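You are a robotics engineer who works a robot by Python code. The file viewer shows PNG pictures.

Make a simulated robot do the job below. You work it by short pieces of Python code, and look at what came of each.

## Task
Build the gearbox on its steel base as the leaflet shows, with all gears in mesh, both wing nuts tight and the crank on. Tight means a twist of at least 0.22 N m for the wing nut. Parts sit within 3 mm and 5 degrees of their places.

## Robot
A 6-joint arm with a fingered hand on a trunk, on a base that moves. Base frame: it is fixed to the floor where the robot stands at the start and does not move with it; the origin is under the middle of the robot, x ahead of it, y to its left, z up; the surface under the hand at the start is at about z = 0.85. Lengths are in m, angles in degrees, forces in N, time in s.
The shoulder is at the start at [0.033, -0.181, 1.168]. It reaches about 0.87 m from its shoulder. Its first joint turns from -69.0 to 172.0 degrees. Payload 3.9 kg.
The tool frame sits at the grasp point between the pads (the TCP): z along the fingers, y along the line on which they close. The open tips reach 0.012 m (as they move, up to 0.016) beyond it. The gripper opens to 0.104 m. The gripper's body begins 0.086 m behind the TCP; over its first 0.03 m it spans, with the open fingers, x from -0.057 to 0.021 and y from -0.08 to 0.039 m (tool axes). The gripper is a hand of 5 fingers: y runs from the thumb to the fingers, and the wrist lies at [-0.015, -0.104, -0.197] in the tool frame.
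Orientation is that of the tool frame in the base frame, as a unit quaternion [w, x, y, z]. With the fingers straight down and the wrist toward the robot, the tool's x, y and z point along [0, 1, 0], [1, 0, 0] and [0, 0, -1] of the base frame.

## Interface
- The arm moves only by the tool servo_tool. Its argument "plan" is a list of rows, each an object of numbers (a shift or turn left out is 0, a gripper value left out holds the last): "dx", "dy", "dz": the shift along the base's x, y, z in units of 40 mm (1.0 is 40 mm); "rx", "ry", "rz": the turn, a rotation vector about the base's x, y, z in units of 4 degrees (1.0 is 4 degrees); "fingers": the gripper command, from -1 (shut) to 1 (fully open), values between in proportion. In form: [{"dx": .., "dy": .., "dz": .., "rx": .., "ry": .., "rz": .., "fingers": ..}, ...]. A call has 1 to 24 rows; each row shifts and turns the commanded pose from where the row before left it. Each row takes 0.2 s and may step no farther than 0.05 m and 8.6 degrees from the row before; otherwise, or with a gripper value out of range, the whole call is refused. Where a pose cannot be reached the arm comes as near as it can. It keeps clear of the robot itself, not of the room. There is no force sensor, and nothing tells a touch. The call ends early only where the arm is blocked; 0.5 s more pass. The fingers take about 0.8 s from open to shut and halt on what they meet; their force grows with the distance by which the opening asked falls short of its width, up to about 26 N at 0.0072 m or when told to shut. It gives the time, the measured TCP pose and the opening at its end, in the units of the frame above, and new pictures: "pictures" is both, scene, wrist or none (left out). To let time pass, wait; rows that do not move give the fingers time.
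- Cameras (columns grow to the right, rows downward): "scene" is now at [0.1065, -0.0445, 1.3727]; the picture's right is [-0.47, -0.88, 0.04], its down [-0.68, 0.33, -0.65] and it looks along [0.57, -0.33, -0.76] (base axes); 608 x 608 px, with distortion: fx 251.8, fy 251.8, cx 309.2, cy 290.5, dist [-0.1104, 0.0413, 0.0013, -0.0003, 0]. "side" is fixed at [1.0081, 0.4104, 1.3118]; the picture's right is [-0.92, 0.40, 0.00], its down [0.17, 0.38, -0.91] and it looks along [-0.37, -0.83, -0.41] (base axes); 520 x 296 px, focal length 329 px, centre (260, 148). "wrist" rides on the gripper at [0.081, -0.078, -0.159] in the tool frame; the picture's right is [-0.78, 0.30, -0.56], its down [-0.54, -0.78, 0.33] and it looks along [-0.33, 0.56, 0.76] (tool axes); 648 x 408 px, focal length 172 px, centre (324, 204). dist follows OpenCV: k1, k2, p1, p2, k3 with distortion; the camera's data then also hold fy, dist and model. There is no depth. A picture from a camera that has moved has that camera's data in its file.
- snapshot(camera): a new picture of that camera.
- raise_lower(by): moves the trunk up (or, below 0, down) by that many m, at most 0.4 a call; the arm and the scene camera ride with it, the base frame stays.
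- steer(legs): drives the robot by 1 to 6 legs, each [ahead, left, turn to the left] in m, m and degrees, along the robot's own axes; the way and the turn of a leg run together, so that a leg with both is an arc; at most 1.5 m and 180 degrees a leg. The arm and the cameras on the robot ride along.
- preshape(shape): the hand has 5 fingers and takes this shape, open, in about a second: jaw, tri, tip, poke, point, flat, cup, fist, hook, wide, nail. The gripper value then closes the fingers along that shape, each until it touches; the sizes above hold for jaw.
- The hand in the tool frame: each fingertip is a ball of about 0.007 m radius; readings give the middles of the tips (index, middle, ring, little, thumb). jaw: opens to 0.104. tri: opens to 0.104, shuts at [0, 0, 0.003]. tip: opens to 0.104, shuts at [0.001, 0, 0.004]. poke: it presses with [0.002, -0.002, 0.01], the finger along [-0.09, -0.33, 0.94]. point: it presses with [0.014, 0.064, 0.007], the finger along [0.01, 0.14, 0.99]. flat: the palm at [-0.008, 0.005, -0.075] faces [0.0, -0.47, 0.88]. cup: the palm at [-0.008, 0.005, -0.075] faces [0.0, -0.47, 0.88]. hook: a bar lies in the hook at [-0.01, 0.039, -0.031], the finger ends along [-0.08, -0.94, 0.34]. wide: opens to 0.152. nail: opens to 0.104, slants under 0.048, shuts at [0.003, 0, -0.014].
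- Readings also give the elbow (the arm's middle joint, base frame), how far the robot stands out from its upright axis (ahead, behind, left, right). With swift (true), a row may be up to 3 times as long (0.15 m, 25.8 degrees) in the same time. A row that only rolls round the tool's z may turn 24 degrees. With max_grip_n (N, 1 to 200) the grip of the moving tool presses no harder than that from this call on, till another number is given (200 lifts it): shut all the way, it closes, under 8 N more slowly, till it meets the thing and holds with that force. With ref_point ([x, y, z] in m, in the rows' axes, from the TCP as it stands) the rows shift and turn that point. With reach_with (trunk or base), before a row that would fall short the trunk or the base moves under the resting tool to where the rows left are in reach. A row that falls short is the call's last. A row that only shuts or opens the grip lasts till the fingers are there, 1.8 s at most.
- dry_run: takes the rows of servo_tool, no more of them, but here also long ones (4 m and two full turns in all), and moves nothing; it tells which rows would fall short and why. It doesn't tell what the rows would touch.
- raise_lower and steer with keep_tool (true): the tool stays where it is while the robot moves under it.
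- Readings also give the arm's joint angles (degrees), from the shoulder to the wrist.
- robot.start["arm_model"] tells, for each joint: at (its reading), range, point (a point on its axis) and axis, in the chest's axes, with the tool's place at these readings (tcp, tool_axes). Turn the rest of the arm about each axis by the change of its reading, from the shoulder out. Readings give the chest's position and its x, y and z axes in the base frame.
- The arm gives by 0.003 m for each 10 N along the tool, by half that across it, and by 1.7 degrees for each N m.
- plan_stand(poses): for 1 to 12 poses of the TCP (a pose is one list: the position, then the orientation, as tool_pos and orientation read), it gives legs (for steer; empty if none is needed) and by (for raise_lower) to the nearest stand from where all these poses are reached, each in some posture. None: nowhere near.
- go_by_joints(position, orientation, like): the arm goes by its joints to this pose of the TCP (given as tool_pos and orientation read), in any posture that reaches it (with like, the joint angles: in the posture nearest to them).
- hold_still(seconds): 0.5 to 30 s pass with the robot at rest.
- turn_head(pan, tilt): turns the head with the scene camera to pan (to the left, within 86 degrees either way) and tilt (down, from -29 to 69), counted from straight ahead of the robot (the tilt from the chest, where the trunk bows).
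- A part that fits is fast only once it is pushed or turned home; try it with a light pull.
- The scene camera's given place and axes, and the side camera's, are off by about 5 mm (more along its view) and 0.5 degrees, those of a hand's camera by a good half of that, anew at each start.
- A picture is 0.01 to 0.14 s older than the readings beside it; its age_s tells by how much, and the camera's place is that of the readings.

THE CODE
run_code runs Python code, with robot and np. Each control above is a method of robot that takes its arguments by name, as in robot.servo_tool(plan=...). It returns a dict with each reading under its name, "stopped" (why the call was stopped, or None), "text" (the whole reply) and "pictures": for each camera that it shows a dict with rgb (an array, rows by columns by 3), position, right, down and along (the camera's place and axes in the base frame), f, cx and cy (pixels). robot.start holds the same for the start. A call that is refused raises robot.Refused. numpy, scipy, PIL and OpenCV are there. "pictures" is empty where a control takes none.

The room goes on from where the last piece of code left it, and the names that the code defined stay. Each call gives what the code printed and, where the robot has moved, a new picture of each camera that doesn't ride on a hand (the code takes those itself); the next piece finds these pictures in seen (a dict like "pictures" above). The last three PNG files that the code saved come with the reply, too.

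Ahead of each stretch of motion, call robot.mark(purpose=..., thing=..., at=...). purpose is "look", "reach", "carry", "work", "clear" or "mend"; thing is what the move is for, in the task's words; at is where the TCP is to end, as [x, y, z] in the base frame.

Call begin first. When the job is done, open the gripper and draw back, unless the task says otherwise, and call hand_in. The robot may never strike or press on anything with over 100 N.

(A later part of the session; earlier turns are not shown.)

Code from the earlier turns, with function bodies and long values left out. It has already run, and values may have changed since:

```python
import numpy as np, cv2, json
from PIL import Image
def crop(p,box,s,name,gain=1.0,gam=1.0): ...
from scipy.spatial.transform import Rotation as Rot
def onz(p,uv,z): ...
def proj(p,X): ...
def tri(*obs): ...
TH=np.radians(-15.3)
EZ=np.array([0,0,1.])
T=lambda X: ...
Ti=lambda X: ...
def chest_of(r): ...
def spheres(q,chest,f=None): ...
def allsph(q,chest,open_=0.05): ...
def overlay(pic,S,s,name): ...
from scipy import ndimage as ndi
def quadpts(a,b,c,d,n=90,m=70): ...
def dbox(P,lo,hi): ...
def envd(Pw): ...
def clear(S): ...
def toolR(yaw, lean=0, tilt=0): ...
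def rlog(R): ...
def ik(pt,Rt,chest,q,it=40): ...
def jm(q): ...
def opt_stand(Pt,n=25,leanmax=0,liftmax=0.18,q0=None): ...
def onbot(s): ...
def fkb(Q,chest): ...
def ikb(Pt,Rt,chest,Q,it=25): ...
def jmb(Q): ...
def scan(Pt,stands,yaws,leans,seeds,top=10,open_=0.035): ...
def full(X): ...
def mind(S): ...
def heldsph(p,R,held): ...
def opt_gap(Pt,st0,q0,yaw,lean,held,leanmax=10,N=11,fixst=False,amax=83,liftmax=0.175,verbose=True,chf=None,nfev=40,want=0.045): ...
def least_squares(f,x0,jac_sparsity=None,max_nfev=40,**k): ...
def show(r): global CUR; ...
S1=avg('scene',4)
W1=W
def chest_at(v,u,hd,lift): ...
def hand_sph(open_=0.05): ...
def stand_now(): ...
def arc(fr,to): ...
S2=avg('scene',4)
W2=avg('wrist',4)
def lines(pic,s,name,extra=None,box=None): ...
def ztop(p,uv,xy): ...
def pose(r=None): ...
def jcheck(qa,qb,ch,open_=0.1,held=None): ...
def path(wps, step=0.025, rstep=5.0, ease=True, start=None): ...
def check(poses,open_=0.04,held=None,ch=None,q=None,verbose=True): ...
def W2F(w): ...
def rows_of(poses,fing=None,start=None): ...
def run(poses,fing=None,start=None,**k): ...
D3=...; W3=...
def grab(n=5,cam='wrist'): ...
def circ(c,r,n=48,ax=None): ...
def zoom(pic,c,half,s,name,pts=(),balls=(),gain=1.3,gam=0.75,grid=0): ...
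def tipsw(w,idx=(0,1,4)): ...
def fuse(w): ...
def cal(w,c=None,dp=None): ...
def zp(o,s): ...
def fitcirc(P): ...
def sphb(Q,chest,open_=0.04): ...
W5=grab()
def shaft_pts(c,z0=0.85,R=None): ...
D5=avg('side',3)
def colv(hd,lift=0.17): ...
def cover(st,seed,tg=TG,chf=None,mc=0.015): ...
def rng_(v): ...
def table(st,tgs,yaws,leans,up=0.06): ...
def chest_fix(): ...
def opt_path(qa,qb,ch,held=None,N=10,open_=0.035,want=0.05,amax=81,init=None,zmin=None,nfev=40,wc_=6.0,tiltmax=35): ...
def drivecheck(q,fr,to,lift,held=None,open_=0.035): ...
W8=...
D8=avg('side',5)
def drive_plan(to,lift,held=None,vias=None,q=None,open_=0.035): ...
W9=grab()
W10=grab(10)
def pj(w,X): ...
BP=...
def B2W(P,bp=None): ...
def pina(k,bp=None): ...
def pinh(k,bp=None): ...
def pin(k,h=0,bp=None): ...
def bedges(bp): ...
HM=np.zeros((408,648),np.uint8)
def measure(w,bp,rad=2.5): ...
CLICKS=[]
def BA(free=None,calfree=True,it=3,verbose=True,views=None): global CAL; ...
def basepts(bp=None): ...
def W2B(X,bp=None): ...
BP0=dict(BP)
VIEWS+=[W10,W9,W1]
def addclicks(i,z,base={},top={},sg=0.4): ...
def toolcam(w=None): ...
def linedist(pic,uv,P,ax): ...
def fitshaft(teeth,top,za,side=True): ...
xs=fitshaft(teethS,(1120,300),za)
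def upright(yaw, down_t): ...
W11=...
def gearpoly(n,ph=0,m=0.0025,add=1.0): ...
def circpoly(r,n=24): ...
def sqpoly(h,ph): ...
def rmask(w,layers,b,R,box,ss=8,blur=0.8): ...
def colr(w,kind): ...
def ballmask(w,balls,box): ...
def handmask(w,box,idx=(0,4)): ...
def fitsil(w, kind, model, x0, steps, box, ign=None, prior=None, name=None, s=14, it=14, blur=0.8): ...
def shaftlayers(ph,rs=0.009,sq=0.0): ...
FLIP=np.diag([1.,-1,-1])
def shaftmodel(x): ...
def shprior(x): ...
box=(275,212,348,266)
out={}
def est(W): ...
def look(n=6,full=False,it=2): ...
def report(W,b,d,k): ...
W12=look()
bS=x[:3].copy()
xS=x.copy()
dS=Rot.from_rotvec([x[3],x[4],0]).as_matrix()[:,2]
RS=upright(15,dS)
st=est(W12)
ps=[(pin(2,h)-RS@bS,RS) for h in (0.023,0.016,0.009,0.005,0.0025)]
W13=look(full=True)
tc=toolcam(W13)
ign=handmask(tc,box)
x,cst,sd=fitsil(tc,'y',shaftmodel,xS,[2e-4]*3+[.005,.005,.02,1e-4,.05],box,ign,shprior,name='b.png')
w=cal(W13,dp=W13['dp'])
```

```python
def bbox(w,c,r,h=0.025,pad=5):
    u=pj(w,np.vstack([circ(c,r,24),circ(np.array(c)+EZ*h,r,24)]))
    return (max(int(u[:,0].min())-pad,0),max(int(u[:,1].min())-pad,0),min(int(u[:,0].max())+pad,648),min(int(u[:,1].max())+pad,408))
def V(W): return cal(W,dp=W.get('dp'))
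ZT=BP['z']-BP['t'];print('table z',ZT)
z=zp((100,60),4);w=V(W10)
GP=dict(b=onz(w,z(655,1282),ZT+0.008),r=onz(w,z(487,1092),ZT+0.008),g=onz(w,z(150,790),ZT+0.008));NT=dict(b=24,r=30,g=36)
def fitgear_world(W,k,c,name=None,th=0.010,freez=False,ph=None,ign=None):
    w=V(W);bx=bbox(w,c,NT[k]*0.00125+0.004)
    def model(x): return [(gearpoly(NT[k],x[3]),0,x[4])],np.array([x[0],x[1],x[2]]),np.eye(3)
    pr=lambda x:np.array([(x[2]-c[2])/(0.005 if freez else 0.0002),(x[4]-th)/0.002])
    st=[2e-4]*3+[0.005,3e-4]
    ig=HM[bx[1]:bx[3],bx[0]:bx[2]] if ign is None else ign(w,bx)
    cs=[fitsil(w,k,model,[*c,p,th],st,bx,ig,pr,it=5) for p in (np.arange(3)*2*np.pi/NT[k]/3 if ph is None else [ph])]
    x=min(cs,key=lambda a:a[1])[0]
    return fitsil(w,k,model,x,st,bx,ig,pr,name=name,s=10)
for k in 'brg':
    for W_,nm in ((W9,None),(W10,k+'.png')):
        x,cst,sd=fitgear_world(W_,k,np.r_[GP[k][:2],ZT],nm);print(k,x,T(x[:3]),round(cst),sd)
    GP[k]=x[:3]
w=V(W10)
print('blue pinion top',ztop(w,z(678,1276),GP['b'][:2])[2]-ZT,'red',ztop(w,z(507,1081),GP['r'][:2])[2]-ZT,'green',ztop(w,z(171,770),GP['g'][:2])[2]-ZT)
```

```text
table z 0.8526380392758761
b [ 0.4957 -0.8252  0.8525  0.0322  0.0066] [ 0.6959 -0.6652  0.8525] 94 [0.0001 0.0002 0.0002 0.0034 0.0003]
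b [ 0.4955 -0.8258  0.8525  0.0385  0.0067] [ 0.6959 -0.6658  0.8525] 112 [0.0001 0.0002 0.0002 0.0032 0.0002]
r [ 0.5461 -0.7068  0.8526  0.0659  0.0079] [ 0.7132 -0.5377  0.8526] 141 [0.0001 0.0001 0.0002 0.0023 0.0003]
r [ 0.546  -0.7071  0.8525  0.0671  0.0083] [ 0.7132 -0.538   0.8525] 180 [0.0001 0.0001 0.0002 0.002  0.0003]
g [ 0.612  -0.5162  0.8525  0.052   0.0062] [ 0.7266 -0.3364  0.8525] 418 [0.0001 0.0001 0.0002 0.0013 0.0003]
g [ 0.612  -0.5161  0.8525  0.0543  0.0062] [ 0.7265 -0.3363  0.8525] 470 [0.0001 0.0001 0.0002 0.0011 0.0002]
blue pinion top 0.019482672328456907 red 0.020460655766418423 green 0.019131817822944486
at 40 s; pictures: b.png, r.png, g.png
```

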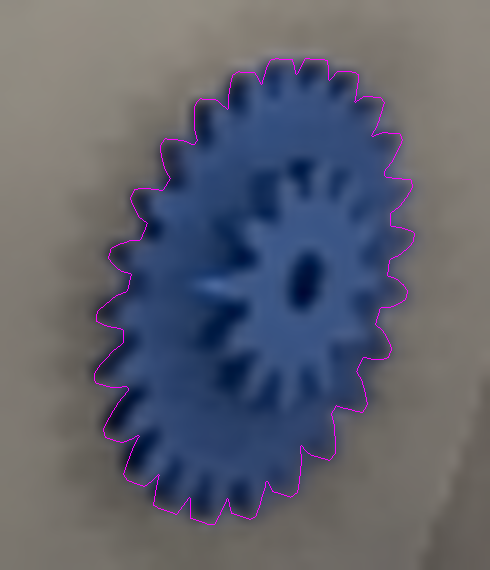

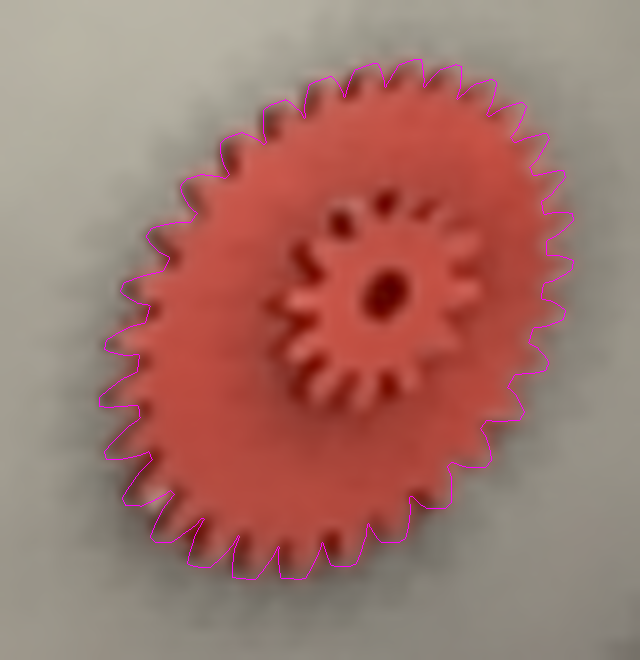

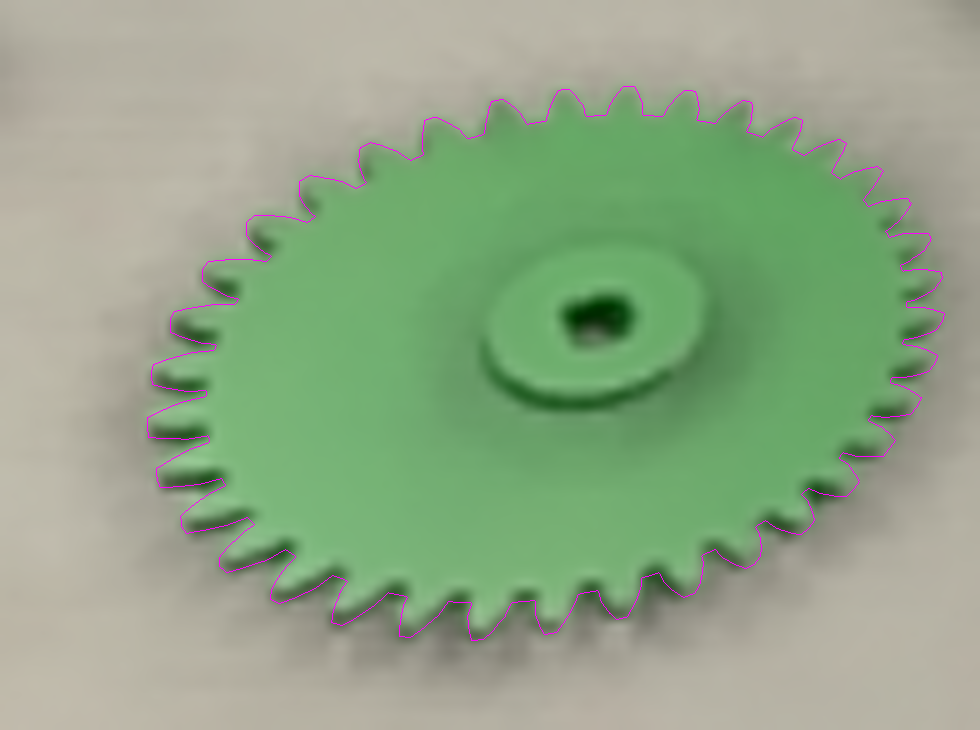

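```python
ch=chest_fix()
def survey(P,yaws,leans=(0,),open_=0.05,seed=None,ups=(0,0.06)):
    ch=chest_fix()
    for l in leans:
      for yw in yaws:
        o=[]
        for dz in ups:
            q,e=ik(np.array(P)+EZ*dz,toolR(yw,l),ch,[30,30,0,70,5,-70,30-(yw-stand_now()[2]+30)*0.8] if seed is None else seed);c=clear(sphb(q[None],ch,open_)[0]);k=min(c,key=lambda k:c[k][0])
            o.append('%s e%.3f %s %.0f'%(q.round().astype(int).tolist(),e,k,c[k][0]*1000))
        print(yw,l,' | '.join(o))
survey(np.r_[GP['b'][:2],0.872],range(-80,11,10))
w=V(W10);bx=bbox(w,np.r_[GP['b'][:2],ZT],0.034);zb=zp(bx[:2],10)
for t in [(228,286),(245,235),(250,345),(287,405),(325,395),(338,172),(378,255)]:
    d=T(onz(w,zb(*t),ZT+0.02)-np.r_[GP['b'][:2],ZT+0.02]);print(np.round(np.degrees(np.arctan2(d[1],d[0]))),np.round(np.degrees(np.arctan2(d[1],d[0]))%30),np.linalg.norm(d).round(4))
print('big gear phase (table)',(np.degrees(0.036-TH))%15)
```

```text
-80 0 [14, 25, 0, 86, -13, -101, 89] e0.000 wallR 36 | [16, 28, 0, 93, -10, -110, 86] e0.000 wallR 36
-70 0 [10, 27, 0, 90, -10, -96, 82] e0.000 wallR 36 | [12, 31, 0, 98, -7, -105, 80] e0.000 wallR 36
-60 0 [6, 30, 0, 94, -6, -91, 76] e0.000 wallR 36 | [8, 34, 0, 102, -2, -100, 75] e0.000 wallR 36
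-50 0 [2, 33, 0, 98, -1, -85, 71] e0.000 wallR 33 | [4, 39, 0, 105, 4, -94, 71] e0.000 wallR 29
-40 0 [-2, 37, 0, 100, 4, -79, 65] e0.000 wallR 30 | [-1, 45, 0, 108, 11, -87, 68] e0.000 wallR -1
-30 0 [-6, 42, 0, 102, 10, -72, 60] e0.000 wallR 6 | [-7, 52, 0, 110, 18, -79, 65] e0.000 wallR -33
-20 0 [-9, 46, 0, 103, 17, -65, 54] e0.000 wallR -17 | [-13, 60, 0, 111, 25, -68, 63] e0.000 wallR -63
-10 0 [-12, 51, 0, 103, 24, -57, 46] e0.000 wallR -38 | [-22, 71, 0, 111, 31, -54, 63] e0.000 wallR -88
0 0 [-15, 56, 0, 103, 32, -50, 37] e0.000 wallR -53 | [-19, 69, 0, 110, 41, -50, 45] e0.016 wallR -83
10 0 [-16, 60, 0, 101, 43, -44, 25] e0.000 wallR -64 | [-14, 67, 0, 109, 53, -50, 26] e0.038 wallR -77
108.0 18.0 0.011
72.0 12.0 0.0123
174.0 24.0 0.008
-134.0 16.0 0.0165
-111.0 9.0 0.0204
-6.0 24.0 0.0195
-54.0 6.0 0.0226
big gear phase (table) 2.3626480624709636
at 40 s; pictures: none, as the robot has not moved
```

```python
st=est(W13)
tg=np.r_[GP['b'][:2],0.915];Rb=toolR(-55)
wps=[(st[0]+EZ*0.045,st[1]),(Ti([0.84,-0.41,0.995]),toolR(0)),(Ti([0.72,-0.61,0.965]),toolR(-47)),(tg,Rb)]
ps=path(wps,[0.022,0.035,0.04,0.03],rstep=6.5,start=st);Q,e,c_=check(ps,0.055)
print(robot.dry_run(plan=rows_of(ps))['text'])
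if e<1e-3 and c_>0.025:
    robot.mark(purpose='clear',thing='yellow pinion shaft',at=[float(v) for v in wps[0][0]])
    show(robot.servo_tool(plan=[dict(fingers=W2F(0.04))]))
    robot.mark(purpose='reach',thing='blue gear',at=[float(v) for v in np.r_[GP['b'][:2],0.872]])
    run(ps,fing=[W2F(0.04)]*4+[W2F(0.055)]*30,start=st)
    W14=look(full=True);w=V(W14)
    x,cst,sd=fitgear_world(W14,'b',np.r_[GP['b'][:2],ZT],'a.png',th=0.008,ign=lambda w,bx:handmask(w,bx,(0,1,4)));print(x,T(x[:3]),cst,sd,bbox(w,np.r_[GP['b'][:2],ZT],0.034))
    crop(W14,(130,60,430,360),4,'c.png',1.2,0.85)
```

```text
rows 17 ikerr 0.0000 jm 14 maxdq 8 alpha -0..35 elb min 61 |j6| min 68 {'leaf': 0.08, 'duct': 0.071, 'wallR': 0.034} end [  5.  35.   0. 102.  -0. -95.  73.]
every row is in reach
fingertips at the last pose, as now bent (base frame): [[0.507, -0.831, 0.911], [0.49, -0.839, 0.912], [0.47, -0.829, 0.981], [0.458, -0.831, 0.986], [0.492, -0.811, 0.912]]
t 42.0 stop None T [ 0.8742 -0.3378  0.928 ] yaw 15.0 z [ 0.027  -0.0293 -0.9992] w 0.0408 q [45.0, 0.0, 0.0, 59.3, -3.5, -65.7, 2.1]
  stand [ 0.156  -0.3127] 17.4 chest [0.0438, -0.3445, 1.2957] trunk [-0.397, 0.06] tips [[0.0085, 0.0264, 0.0045], [-0.009, 0.0271, 0.0038], [-0.0247, -0.0068, -0.0576], [-0.0354, -0.0078, -0.0624], [0.0002, -0.0278, 0.003]]
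t 46.5 stop None T [ 0.6942 -0.6651  0.9133] yaw -54.8 z [-0.007   0.0055 -1.    ] w 0.0539 q [5.2, 34.9, 0.0, 101.7, 0.0, -95.0, 72.7]
  stand [ 0.156  -0.3127] 17.4 chest [0.0414, -0.3457, 1.2961] trunk [-0.397, 0.06] tips [[0.0093, 0.0335, 0.0035], [-0.009, 0.0335, 0.0042], [-0.0241, -0.0065, -0.0558], [-0.0354, -0.0078, -0.0624], [0.0001, -0.0352, 0.0024]]
  err mm [-1.7  0.7 -1.7] deg [0.32 0.4  0.22]
cost 41.0 {'x': '730.1+-0.9', 'y': '-639.3+-1.0', 'yaw': '-1864.6+-2.4', 'z': '863.4+-1.3', 'L': '318.0+-0.6', 'W': '117.9+-0.4', 't': '10.8+-0.9', 'la0': '-139.6+-0.3', 'la1': '-39.2+-0.2', 'lb0': '-55.4+-0.2', 'lb1': '-38.8+-0.2', 's1': '-134.1+-0.4', 'p2': '-84.9+-0.3', 's6': '134.1+-0.7', 'h2': '39.6+-1.2', 'h3': '54.7+-0.7', 'hs': '66.8+-0.8'}
CAL [ 0.8  0.1 -0.9 -1.7 -5.2  4. ] [0.8 0.8 1.2 1.9 1.6 1.8] n [220, 240, 12, 273, 252, 229, 7]
dp [[-0.2, -0.4, 0.4, -0.3, 0.0, -0.7], [0.1, 0.2, 0.1, 0.3, -0.3, -0.2], [0.0, 0.1, -0.0, 0.0, 0.0, 0.1]]
click rms 0.38 [[0.0, -0.2], [-0.1, -0.0], [0.2, -0.1], [-0.1, -0.0], [0.0, -0.0], [-0.5, 0.6], [0.5, -0.1], [-1.1, -0.0], [-0.1, 0.4], [0.9, 0.3]]
[ 0.4962 -0.8246  0.8524  0.0371  0.0066] [ 0.6962 -0.6645  0.8524] 251.06156451412812 [0.0001 0.0001 0.0002 0.0021 0.0002] (267, 209, 332, 274)
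at 46 s; pictures: scene, side, a.png, c.png
```

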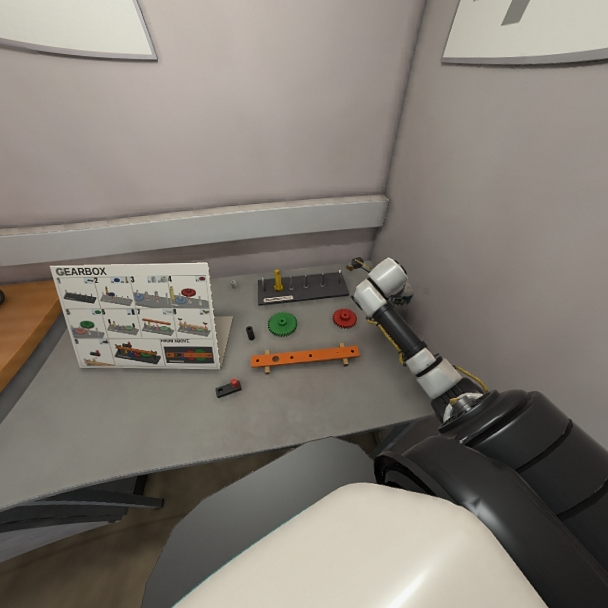

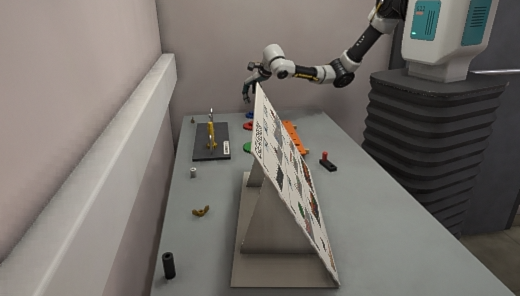

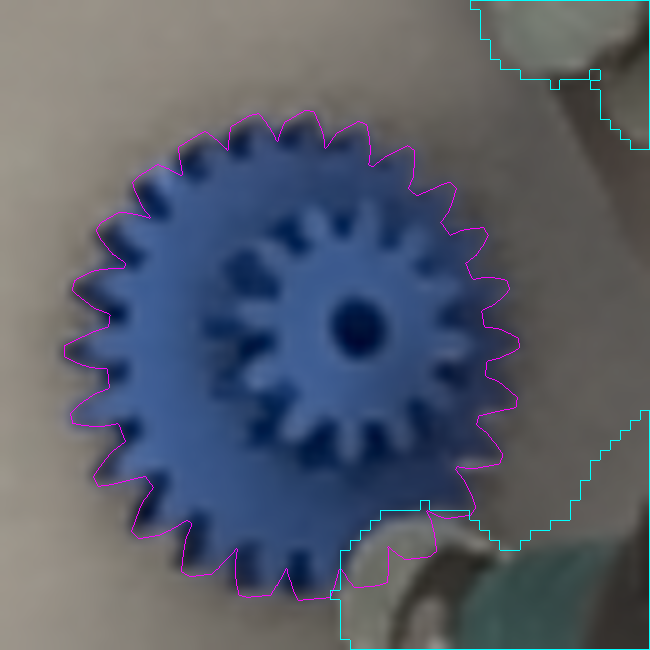

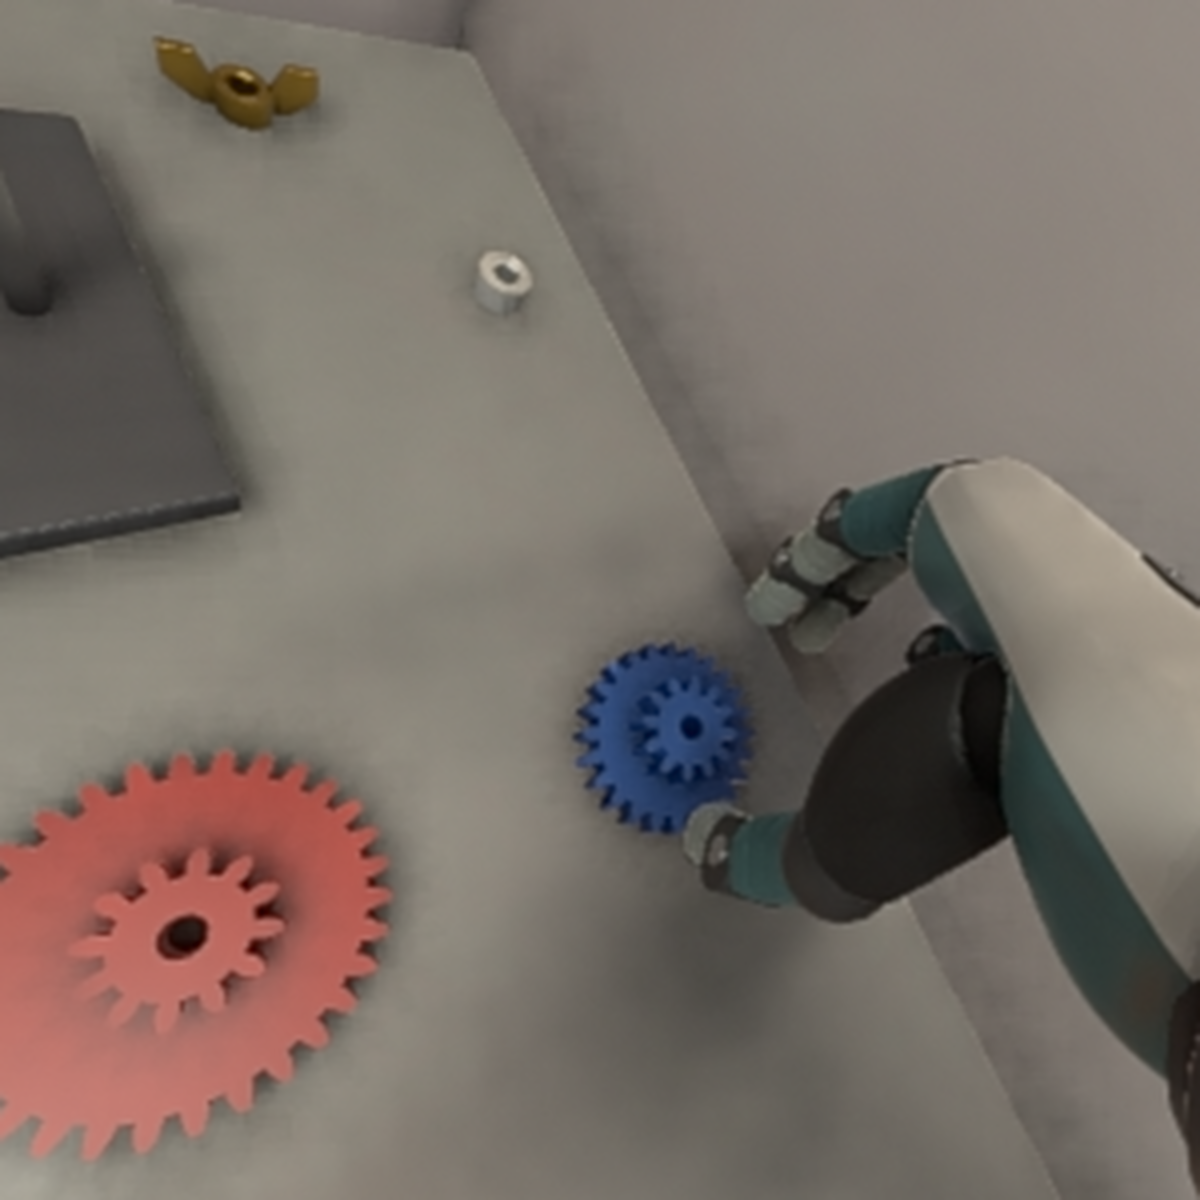

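```python
GP['b']=x[:3].copy();phb=x[3];w=V(W14);zb=zp((267,209),10)
c=onz(w,zb(357,327),ZT+0.02);print('hole',T(c),T(GP['b']),ztop(w,zb(357,327),GP['b'][:2])[2]-ZT)
an=[]
for t in [(368,200),(315,208),(262,247),(240,308),(250,382),(290,437),(347,458),(405,443),(450,400),(468,342)]:
    d=T(onz(w,zb(*t),ZT+0.02)-c);an.append(np.degrees(np.arctan2(d[1],d[0]))%30)
print(np.round(an),'big',np.degrees(phb-TH)%15)
import inspect
def measure(w,bp,rad=2.5):
    g=w['f32'].mean(2);hsv=w['f32'];sat=(hsv.max(2)-hsv.min(2))/(hsv.max(2)+10)
    bad=cv2.dilate(((sat>0.33)|(HM>0)).astype(np.uint8),np.ones((7,7),np.uint8))
    E=bedges(bp);out=[];s=np.arange(-rad-1,rad+1.01,0.25)
    for k,(a,b) in enumerate(E):
        if k<8:
            n=np.cross(b-a,EZ);vis=(w['position']-a)@n>0
            if vis!=(k>=4):continue
        L=np.linalg.norm(b-a);mg=min(0.3,0.004/L);inw=np.cross(EZ,b-a)/L*0.001
        for t in np.linspace(mg,1-mg,int(np.clip(L/0.003,5,70))):
            X=a+(b-a)*t
            if (X-w['position'])@w['along']<0.05:continue
            u,u2,u3=pj(w,np.array([X,X+(b-a)/L*0.001,X+inw]))
            if not(6<u[0]<641 and 6<u[1]<401) or bad[int(u[1]+.5),int(u[0]+.5)]:continue
            d=(u2-u)/np.linalg.norm(u2-u);nn=np.array([-d[1],d[0]])
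            if (u3-u)@nn>0:nn=-nn
            P=u+s[:,None]*nn;pr=ndi.map_coordinates(g,[P[:,1],P[:,0]],order=1)
            gr=(pr[4:]-pr[:-4])*(1 if k<8 else -1);ss=s[2:-2];i=gr.argmax()
            if gr[i]<6 or i<2 or i>len(gr)-3:continue
            j=slice(max(i-3,0),i+4);ww=np.maximum(gr[j]-0.5*gr[i],0);o=(ww*ss[j]).sum()/ww.sum()
            out.append((k,t,*(u+o*nn),*nn))
    return np.array(out)
zoom(w,(120,130),(120,130),5,'a.png',pts=basepts(),gain=1.4)
```

```text
hole [ 0.6966 -0.6636  0.8726] [ 0.6962 -0.6645  0.8524] 0.018353240393840564
[24. 22. 25. 24. 27. 26. 25. 25. 27. 26.] big 2.4237873613616294
a.png origin 0 0 scale 5
at 46 s; pictures: a.png
```

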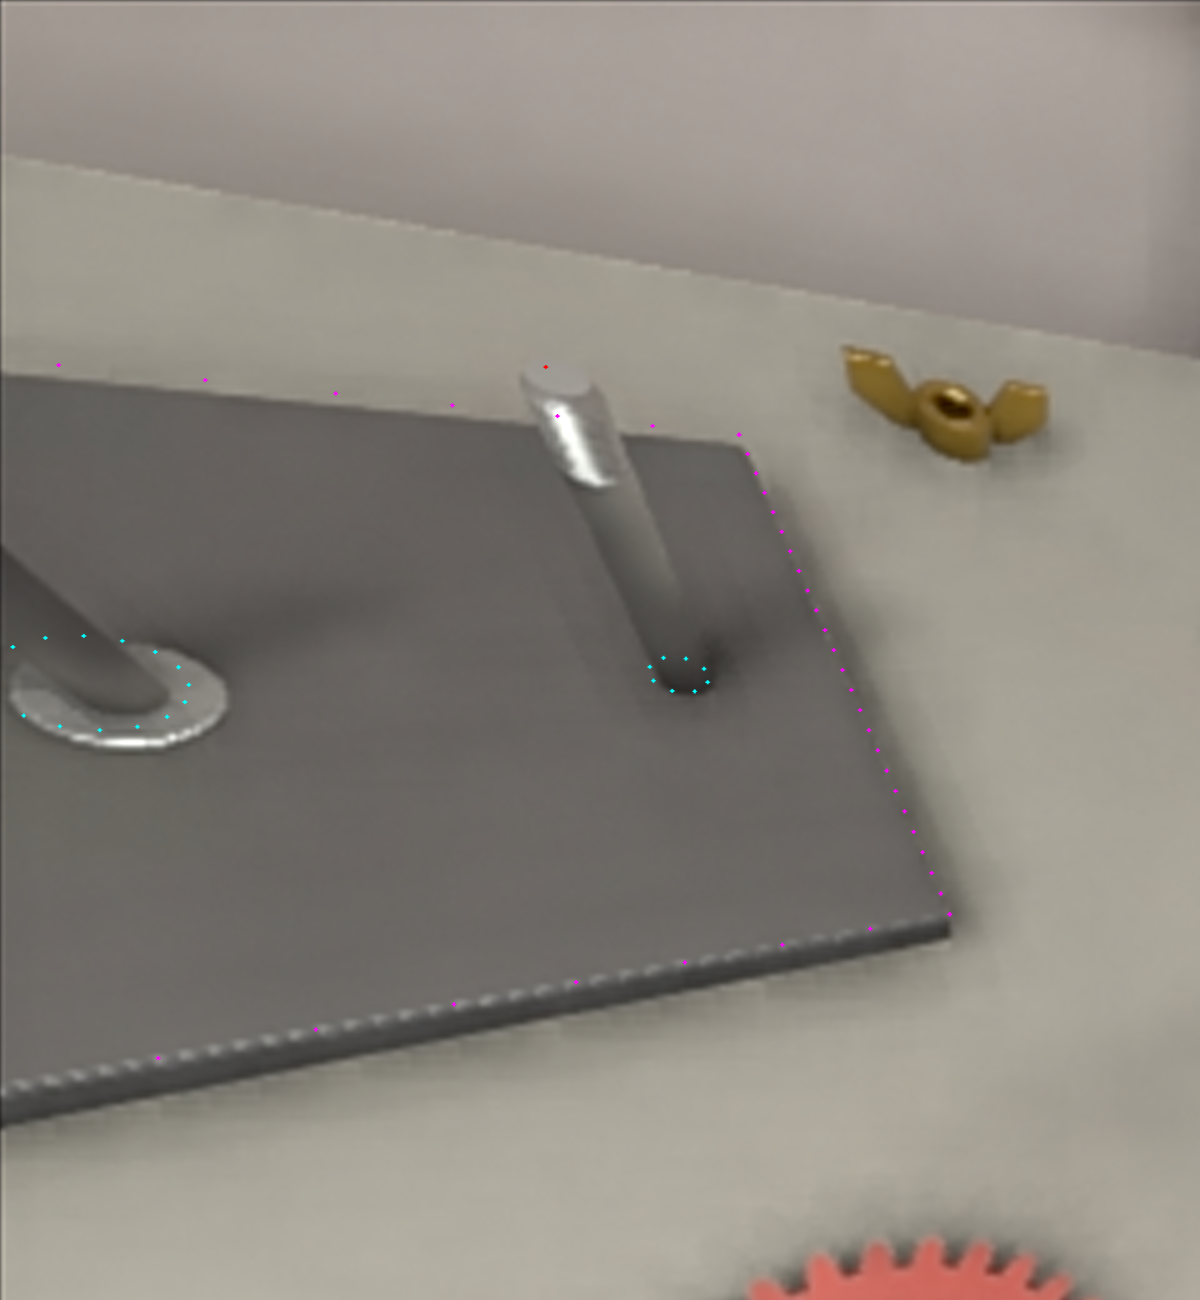

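```python
BP['hc']=0.001;BP0['hc']=0.001
old=CLICKS[:];CLICKS.clear()
def addclicks(i,z,base={},top={},sg=0.4):
    for k,t in base.items():CLICKS.append((i,(lambda bp,k=k:pin(k,0 if k in(1,6) else 0.001,bp)),np.array(z(*t)),sg*(1.5 if k in(1,6) else 1)))
    for k,t in top.items():CLICKS.append((i,(lambda bp,k=k:pin(k,pinh(k,bp),bp)),np.array(z(*t)),sg*1.3))
del BP['hc'],BP0['hc']
addclicks(0,zp((158,173),10),{2:(568,375),3:(705,510),4:(855,663),5:(1023,828)},{2:(630,298),3:(795,415),4:(957,580),5:(1130,762)},0.5)
addclicks(3,zp((221,192),11),{2:(587,638),3:(783,837),4:(996,1053),1:(360,408)},{2:(693,610),3:(962,826),4:(1196,1074),1:(525,298)},0.3)
addclicks(3,zp((130,100),4),{5:(806,834),6:(887,912)},{5:(889,851)},0.7)
addclicks(4,zp((234,188),11),{3:(795,880),4:(1037,1122),1:(320,393)},{1:(524,236),4:(1294,1134)},0.3)
addclicks(5,zp((244,186),11),{3:(789,894),1:(283,372)},{1:(531,187)},0.3)
addclicks(6,zp((0,0),5),{5:(119,693),6:(685,678)},{6:(556,378)},0.5)
BA(it=4);BA(it=2);ZT=BP['z']-BP['t'];print(ZT)
w=V(W14);zoom(w,(120,130),(120,130),5,'a.png',pts=basepts(),gain=1.4)
print('hole',T(onz(w,zb(357,327),ZT+0.02)),T(onz(V(W10),zp((100,60),4)(678,1276),ZT+0.02)),tri((w,zb(357,327)),(V(W10),zp((100,60),4)(678,1276))))
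x,cst,sd=fitgear_world(W14,'b',np.r_[GP['b'][:2],ZT],None,th=0.008,ph=phb,ign=lambda w,bx:handmask(w,bx,(0,1,4)));print(x,T(x[:3]),cst)
```

```text
cost 39.8 {'x': '729.8+-0.6', 'y': '-638.7+-0.6', 'yaw': '-1864.5+-1.8', 'z': '863.6+-1.1', 'L': '318.0+-0.5', 'W': '117.9+-0.4', 't': '11.0+-0.7', 'la0': '-139.6+-0.3', 'la1': '-39.1+-0.2', 'lb0': '-55.5+-0.2', 'lb1': '-38.9+-0.1', 's1': '-134.1+-0.3', 'p2': '-84.3+-0.2', 's6': '134.5+-0.4', 'h2': '39.2+-1.2', 'h3': '54.5+-0.5', 'hs': '67.4+-0.4'}
CAL [ 0.7 -0.6 -1.6 -3.4 -4.5  3. ] [0.5 0.6 0.9 1.4 1.2 1.4] n [267, 287, 43, 245, 211, 180, 50]
dp [[-0.2, -0.2, 0.2, -0.2, 0.1, -0.6], [0.1, 0.3, -0.1, 0.2, -0.2, -0.1], [-0.1, 0.1, 0.8, 0.3, -1.4, 0.2]]
click rms 0.26 [[-0.2, 0.0], [-0.2, 0.2], [0.1, -0.0], [-0.0, 0.0], [-0.1, 0.1], [-0.2, 0.0], [0.0, 0.1], [-0.3, 0.6], [0.3, 0.7], [-0.0, -0.3]]
cost 39.7 {'x': '729.8+-0.6', 'y': '-638.7+-0.6', 'yaw': '-1864.5+-1.8', 'z': '863.6+-1.1', 'L': '318.0+-0.5', 'W': '117.9+-0.4', 't': '11.0+-0.7', 'la0': '-139.6+-0.3', 'la1': '-39.1+-0.2', 'lb0': '-55.5+-0.2', 'lb1': '-38.9+-0.1', 's1': '-134.1+-0.3', 'p2': '-84.3+-0.2', 's6': '134.5+-0.4', 'h2': '39.2+-1.2', 'h3': '54.5+-0.5', 'hs': '67.4+-0.4'}
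CAL [ 0.7 -0.6 -1.6 -3.4 -4.5  3. ] [0.5 0.6 0.9 1.4 1.2 1.4] n [267, 287, 43, 245, 211, 180, 50]
dp [[-0.2, -0.2, 0.2, -0.2, 0.1, -0.6], [0.1, 0.3, -0.1, 0.2, -0.2, -0.1], [-0.1, 0.1, 0.8, 0.3, -1.4, 0.2]]
click rms 0.26 [[-0.2, 0.0], [-0.2, 0.2], [0.1, -0.0], [-0.0, 0.0], [-0.1, 0.1], [-0.2, 0.0], [0.0, 0.1], [-0.3, 0.6], [0.3, 0.7], [-0.0, -0.3]]
0.8525426560708799
a.png origin 0 0 scale 5
hole [ 0.6964 -0.6638  0.8725] [ 0.6956 -0.6653  0.8725] (array([ 0.4957, -0.8259,  0.8703]), [array([ 0.5, -0.2]), array([-0.3, -0.3])])
[ 0.4961 -0.8245  0.8523  0.0369  0.0074] [ 0.6961 -0.6644  0.8523] 225.46776386295207
at 46 s; pictures: a.png
```

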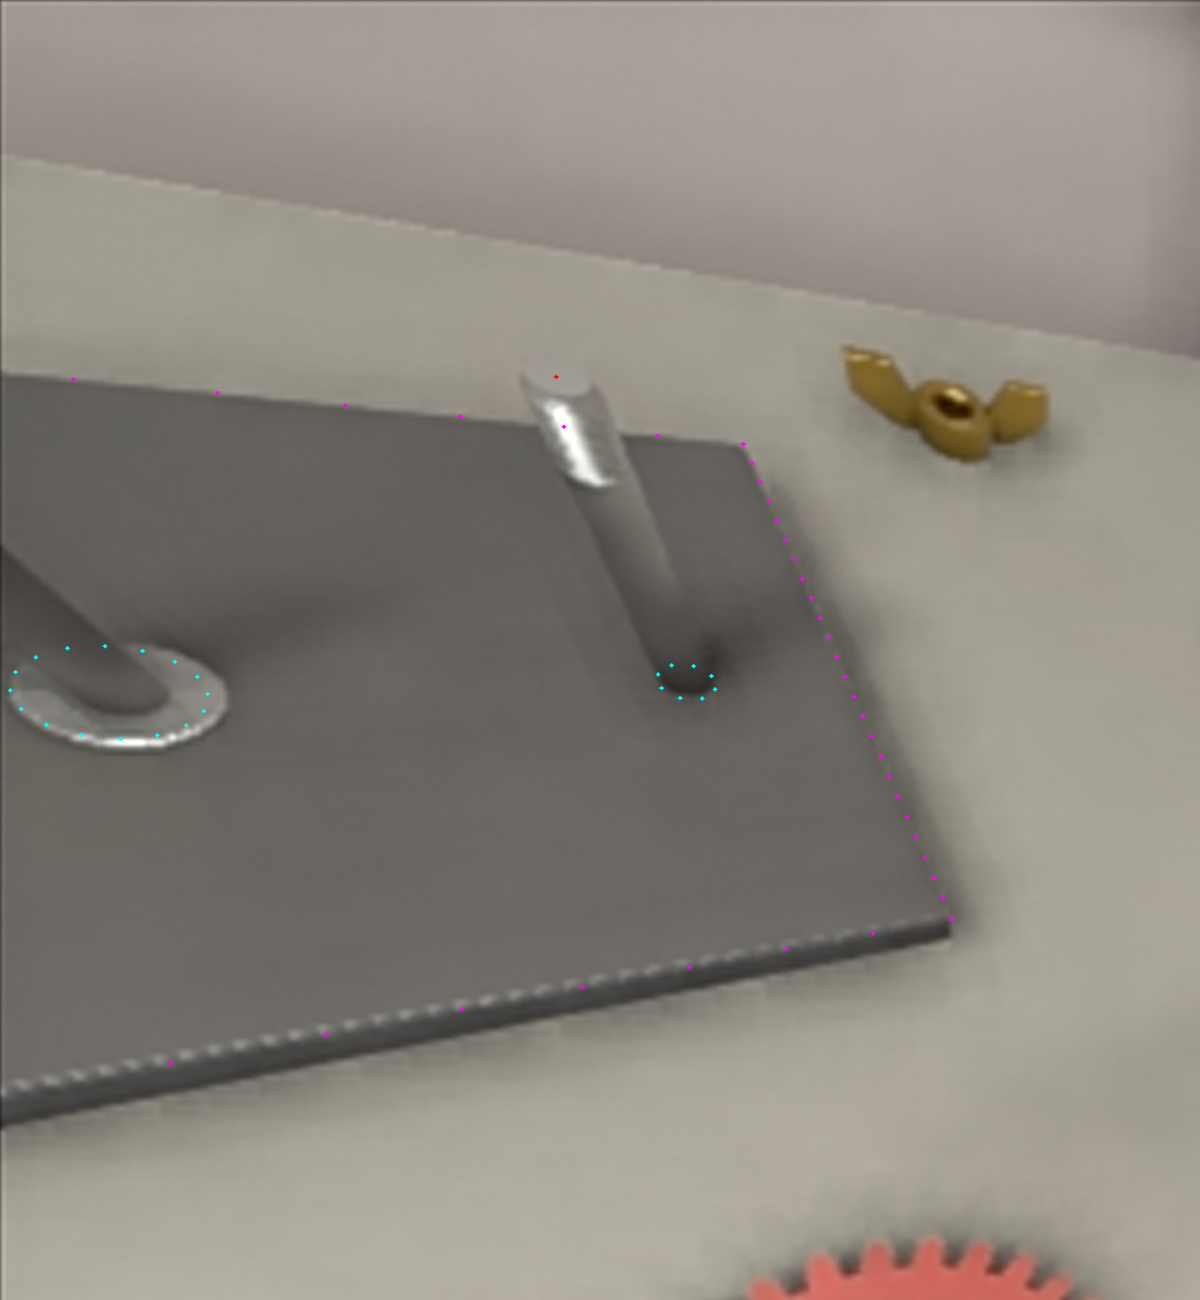

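```python
GP['b']=(x[:3]+onz(w,zb(357,327),ZT+0.02))/2;Rb=toolR(-50);st=est(W14)
gp=np.r_[GP['b'][:2],0.8718]-Rb@np.array([0.0,0.0005,0])
ps=path([(gp+EZ*0.018,Rb),(gp,Rb)],[0.016,0.009],start=st);Q,e,c_=check(ps,0.055)
if c_>0.02:
    run(ps,fing=W2F(0.048),start=st)
    show(robot.servo_tool(plan=[dict(fingers=-1)],max_grip_n=12))
    W15=look();w=V(W15)
    zoom(w,(318,238),(45,40),13,'a.png',balls=tipsw(w),pts=[circ(np.r_[GP['b'][:2],ZT+0.008],0.0325),np.r_[GP['b'][:2],ZT+0.02]],gain=1.6)
```

```text
rows 5 ikerr 0.0000 jm 22 maxdq 4 alpha 33..35 elb min 97 |j6| min 86 {'wallR': 0.035} end [  3.  33.   0.  97.  -2. -86.  70.]
t 47.9 stop None T [ 0.6974 -0.6636  0.8716] yaw -50.2 z [ 0.0028 -0.0053 -1.    ] w 0.0483 q [2.9, 32.1, 0.0, 97.0, -2.9, -85.6, 70.2]
  stand [ 0.156  -0.3127] 17.4 chest [0.0412, -0.3453, 1.2962] trunk [-0.397, 0.06] tips [[0.0084, 0.0313, 0.0037], [-0.0086, 0.0305, 0.004], [-0.0241, -0.0065, -0.0558], [-0.0354, -0.0078, -0.0624], [0.0, -0.0315, 0.0025]]
  err mm [ 1.5  0.1 -0.2] deg [-0.3  -0.16 -0.21]
t 49.1 stop None T [ 0.6974 -0.6635  0.872 ] yaw -50.2 z [ 0.0028 -0.0053 -1.    ] w 0.0376 q [2.9, 32.1, 0.0, 97.0, -3.0, -85.6, 70.1]
  stand [ 0.156  -0.3127] 17.4 chest [0.0411, -0.3454, 1.2962] trunk [-0.397, 0.06] tips [[0.0091, 0.027, 0.0046], [-0.0082, 0.0202, 0.0049], [-0.0241, -0.0065, -0.0558], [-0.0354, -0.0078, -0.0624], [-0.0002, -0.0293, 0.0025]]
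a.png origin 273 198 scale 13
at 49 s; pictures: scene, side, a.png
```

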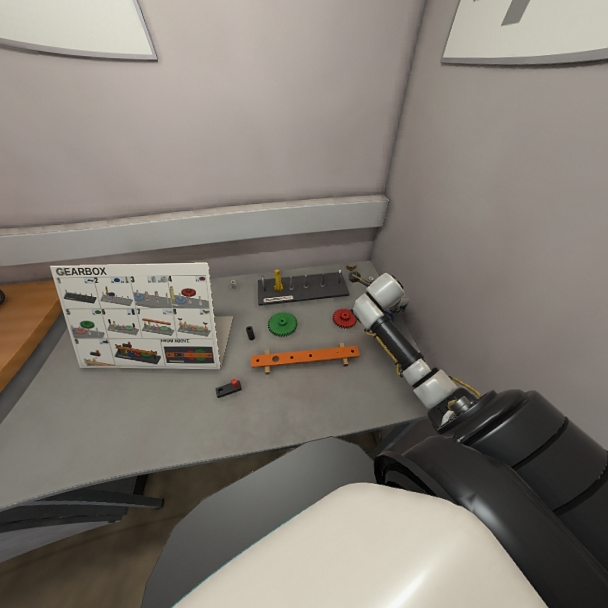

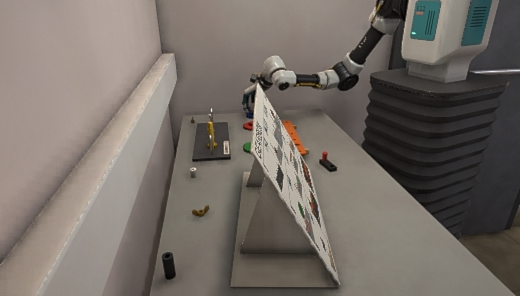

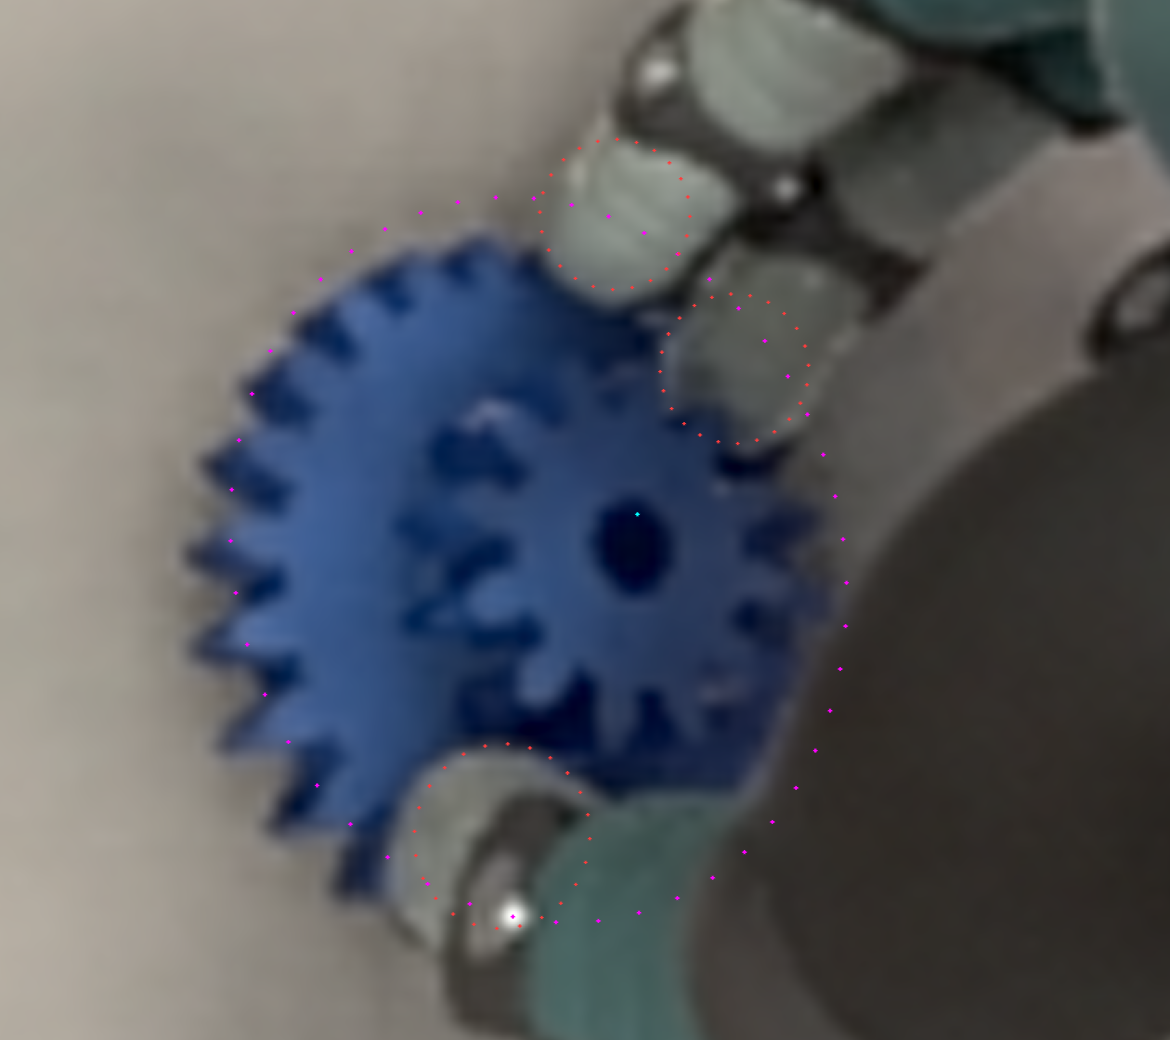

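```python
x,cst,sd=fitgear_world(W15,'b',np.r_[GP['b'][:2],ZT],None,th=0.008,ph=phb,ign=lambda w,bx:handmask(w,bx,(0,1,4)));print(x,T(x[:3]),cst)
c=onz(w,zp((273,198),13)(632,545),ZT+0.02);print(T(c))
GP['b']=(x[:3]+c)/2;st=est(W15);print('est z',st[0][2])
gp=np.r_[GP['b'][:2],st[0][2]+0.0022]-Rb@np.array([0.0,0.0005,0])
robot.mark(purpose='mend',thing='blue gear',at=[float(v) for v in gp])
run([(st[0]+EZ*0.0022,Rb),(gp,Rb)],fing=W2F(0.047),start=st)
show(robot.servo_tool(plan=[dict(fingers=-1)],max_grip_n=12))
W16=look();w=V(W16)
zoom(w,(318,238),(45,40),13,'a.png',balls=tipsw(w),pts=[circ(np.r_[GP['b'][:2],ZT+0.008],0.0325),np.r_[GP['b'][:2],ZT+0.02]],gain=1.6)
```

```text
[ 0.4944 -0.8223  0.8523  0.0278  0.0066] [ 0.6939 -0.6627  0.8523] 264.2227855833756
[ 0.6941 -0.6623  0.8725]
est z 0.8726348378152375
t 49.9 stop None T [ 0.6941 -0.6622  0.8735] yaw -49.7 z [-0.008 -0.002 -1.   ] w 0.0456 q [2.5, 32.5, 0.0, 98.0, -2.0, -86.4, 69.8]
  stand [ 0.156  -0.3126] 17.4 chest [0.0413, -0.3456, 1.2961] trunk [-0.397, 0.06] tips [[0.0094, 0.0296, 0.0043], [-0.0074, 0.0303, 0.0038], [-0.0243, -0.0072, -0.0544], [-0.0354, -0.0078, -0.0624], [-0.0001, -0.031, 0.0024]]
  err mm [ 0.5 -0.1 -1.3] deg [-0.11  0.46  0.26]
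t 51.2 stop None T [ 0.6943 -0.6624  0.8733] yaw -49.7 z [-0.008 -0.002 -1.   ] w 0.0291 q [2.5, 32.5, 0.0, 98.0, -2.0, -86.4, 69.8]
  stand [ 0.156  -0.3127] 17.4 chest [0.0414, -0.3456, 1.2961] trunk [-0.397, 0.06] tips [[0.009, 0.0203, 0.0045], [-0.0083, 0.0186, 0.0026], [-0.025, -0.0067, -0.0572], [-0.0363, -0.0072, -0.0628], [0.0001, -0.0237, 0.0029]]
a.png origin 273 198 scale 13
at 51 s; pictures: scene, side, a.png
```

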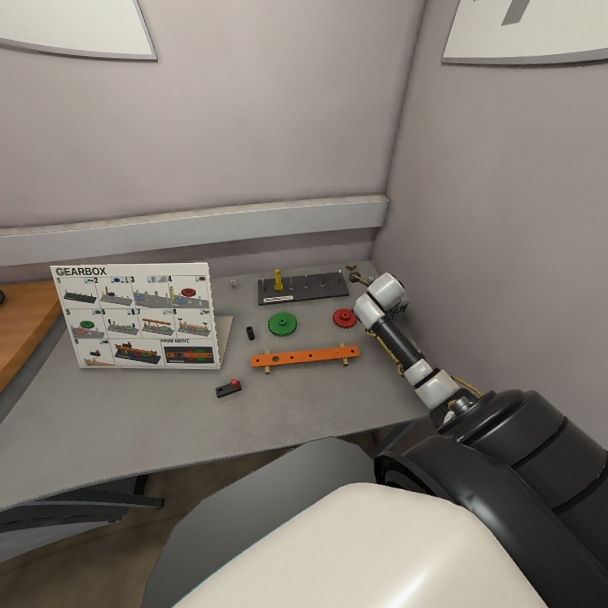

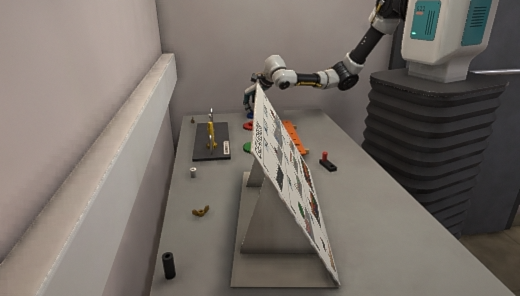

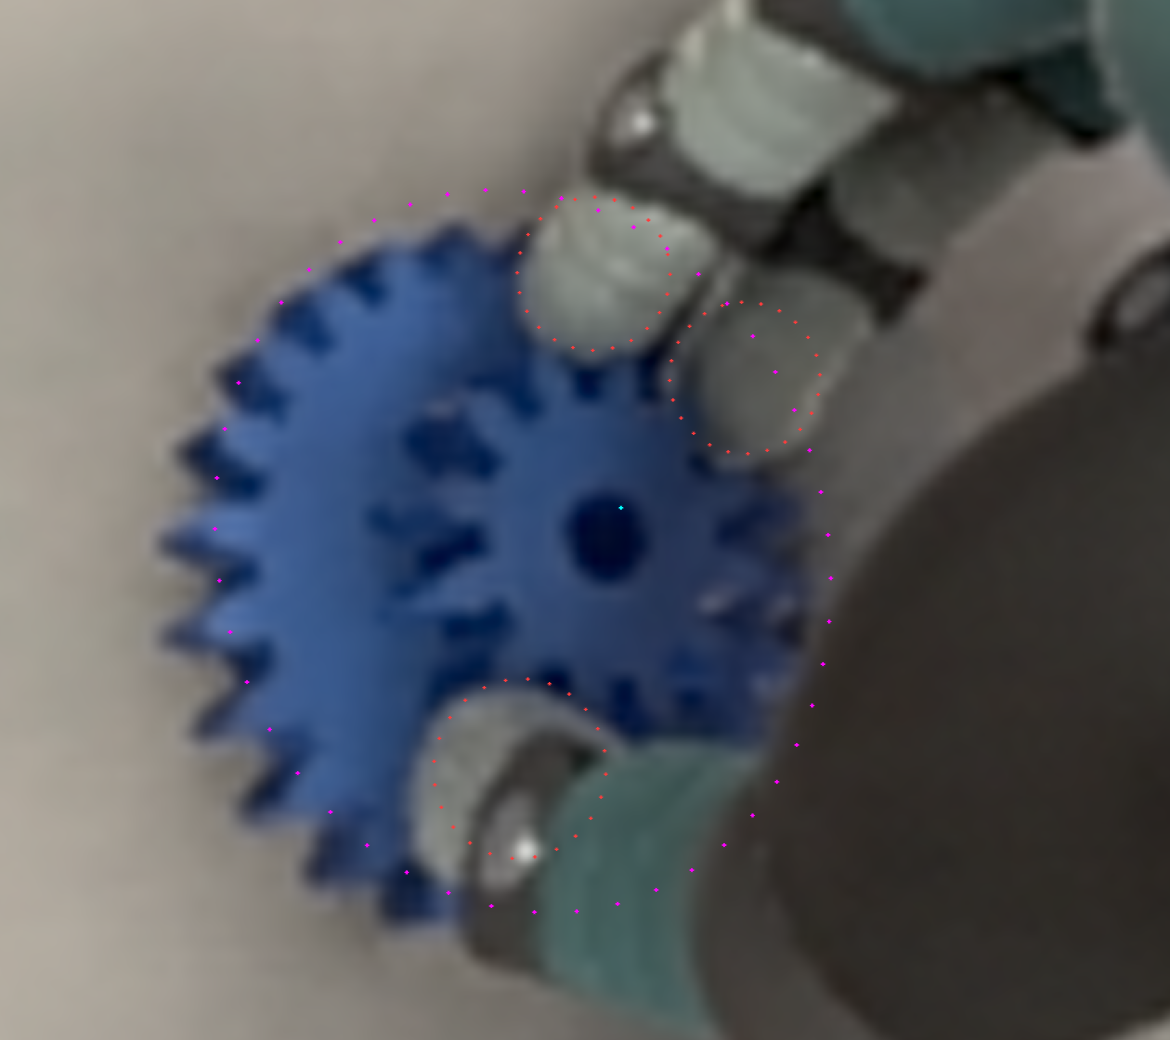

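```python
def ashand(pic,tp,tR):
    q=dict(pic);q['position']=tR.T@(pic['position']-tp)
    for k in('right','down','along'):q[k]=tR.T@pic[k]
    return q
H3=ashand(D3,*fuse(W3));H8=ashand(D8,*fuse(W8));H2=ashand(S2,*fuse(W2));H1=ashand(S1,*fuse(W1));H5=ashand(D5,*fuse(W5))
def knk(): return [(np.array(p),r) for p,r in [([-0.026,0.015,-0.03],0.009),([-0.042,0.012,-0.037],0.009)]]
ims=[]
for H,W_,hf,s in ((H3,W3,55,6),(H2,W2,55,6),(H1,W1,41.25,8),(H8,W8,41.25,8)):
    c=proj(H,[-0.01,0,-0.035])
    ims.append(zoom(H,c,(hf,hf),s,None,balls=knk()+[(t,0.007) for t in W_['tips']],gain=1.7,gam=0.7)[:660,:660]);print(int(c[0]-hf),int(c[1]-hf),s,H['position'])
Image.fromarray(np.vstack([np.hstack(ims[:2]),np.hstack(ims[2:])])).save('a.png')
```

```text
149 0 6 [-0.0828  0.3779  0.0445]
44 127 6 [ 0.2745 -0.356  -0.1824]
358 139 8 [ 0.3145 -0.2953 -0.1878]
467 27 8 [-0.2753  0.3322  0.0149]
at 51 s; pictures: a.png
```

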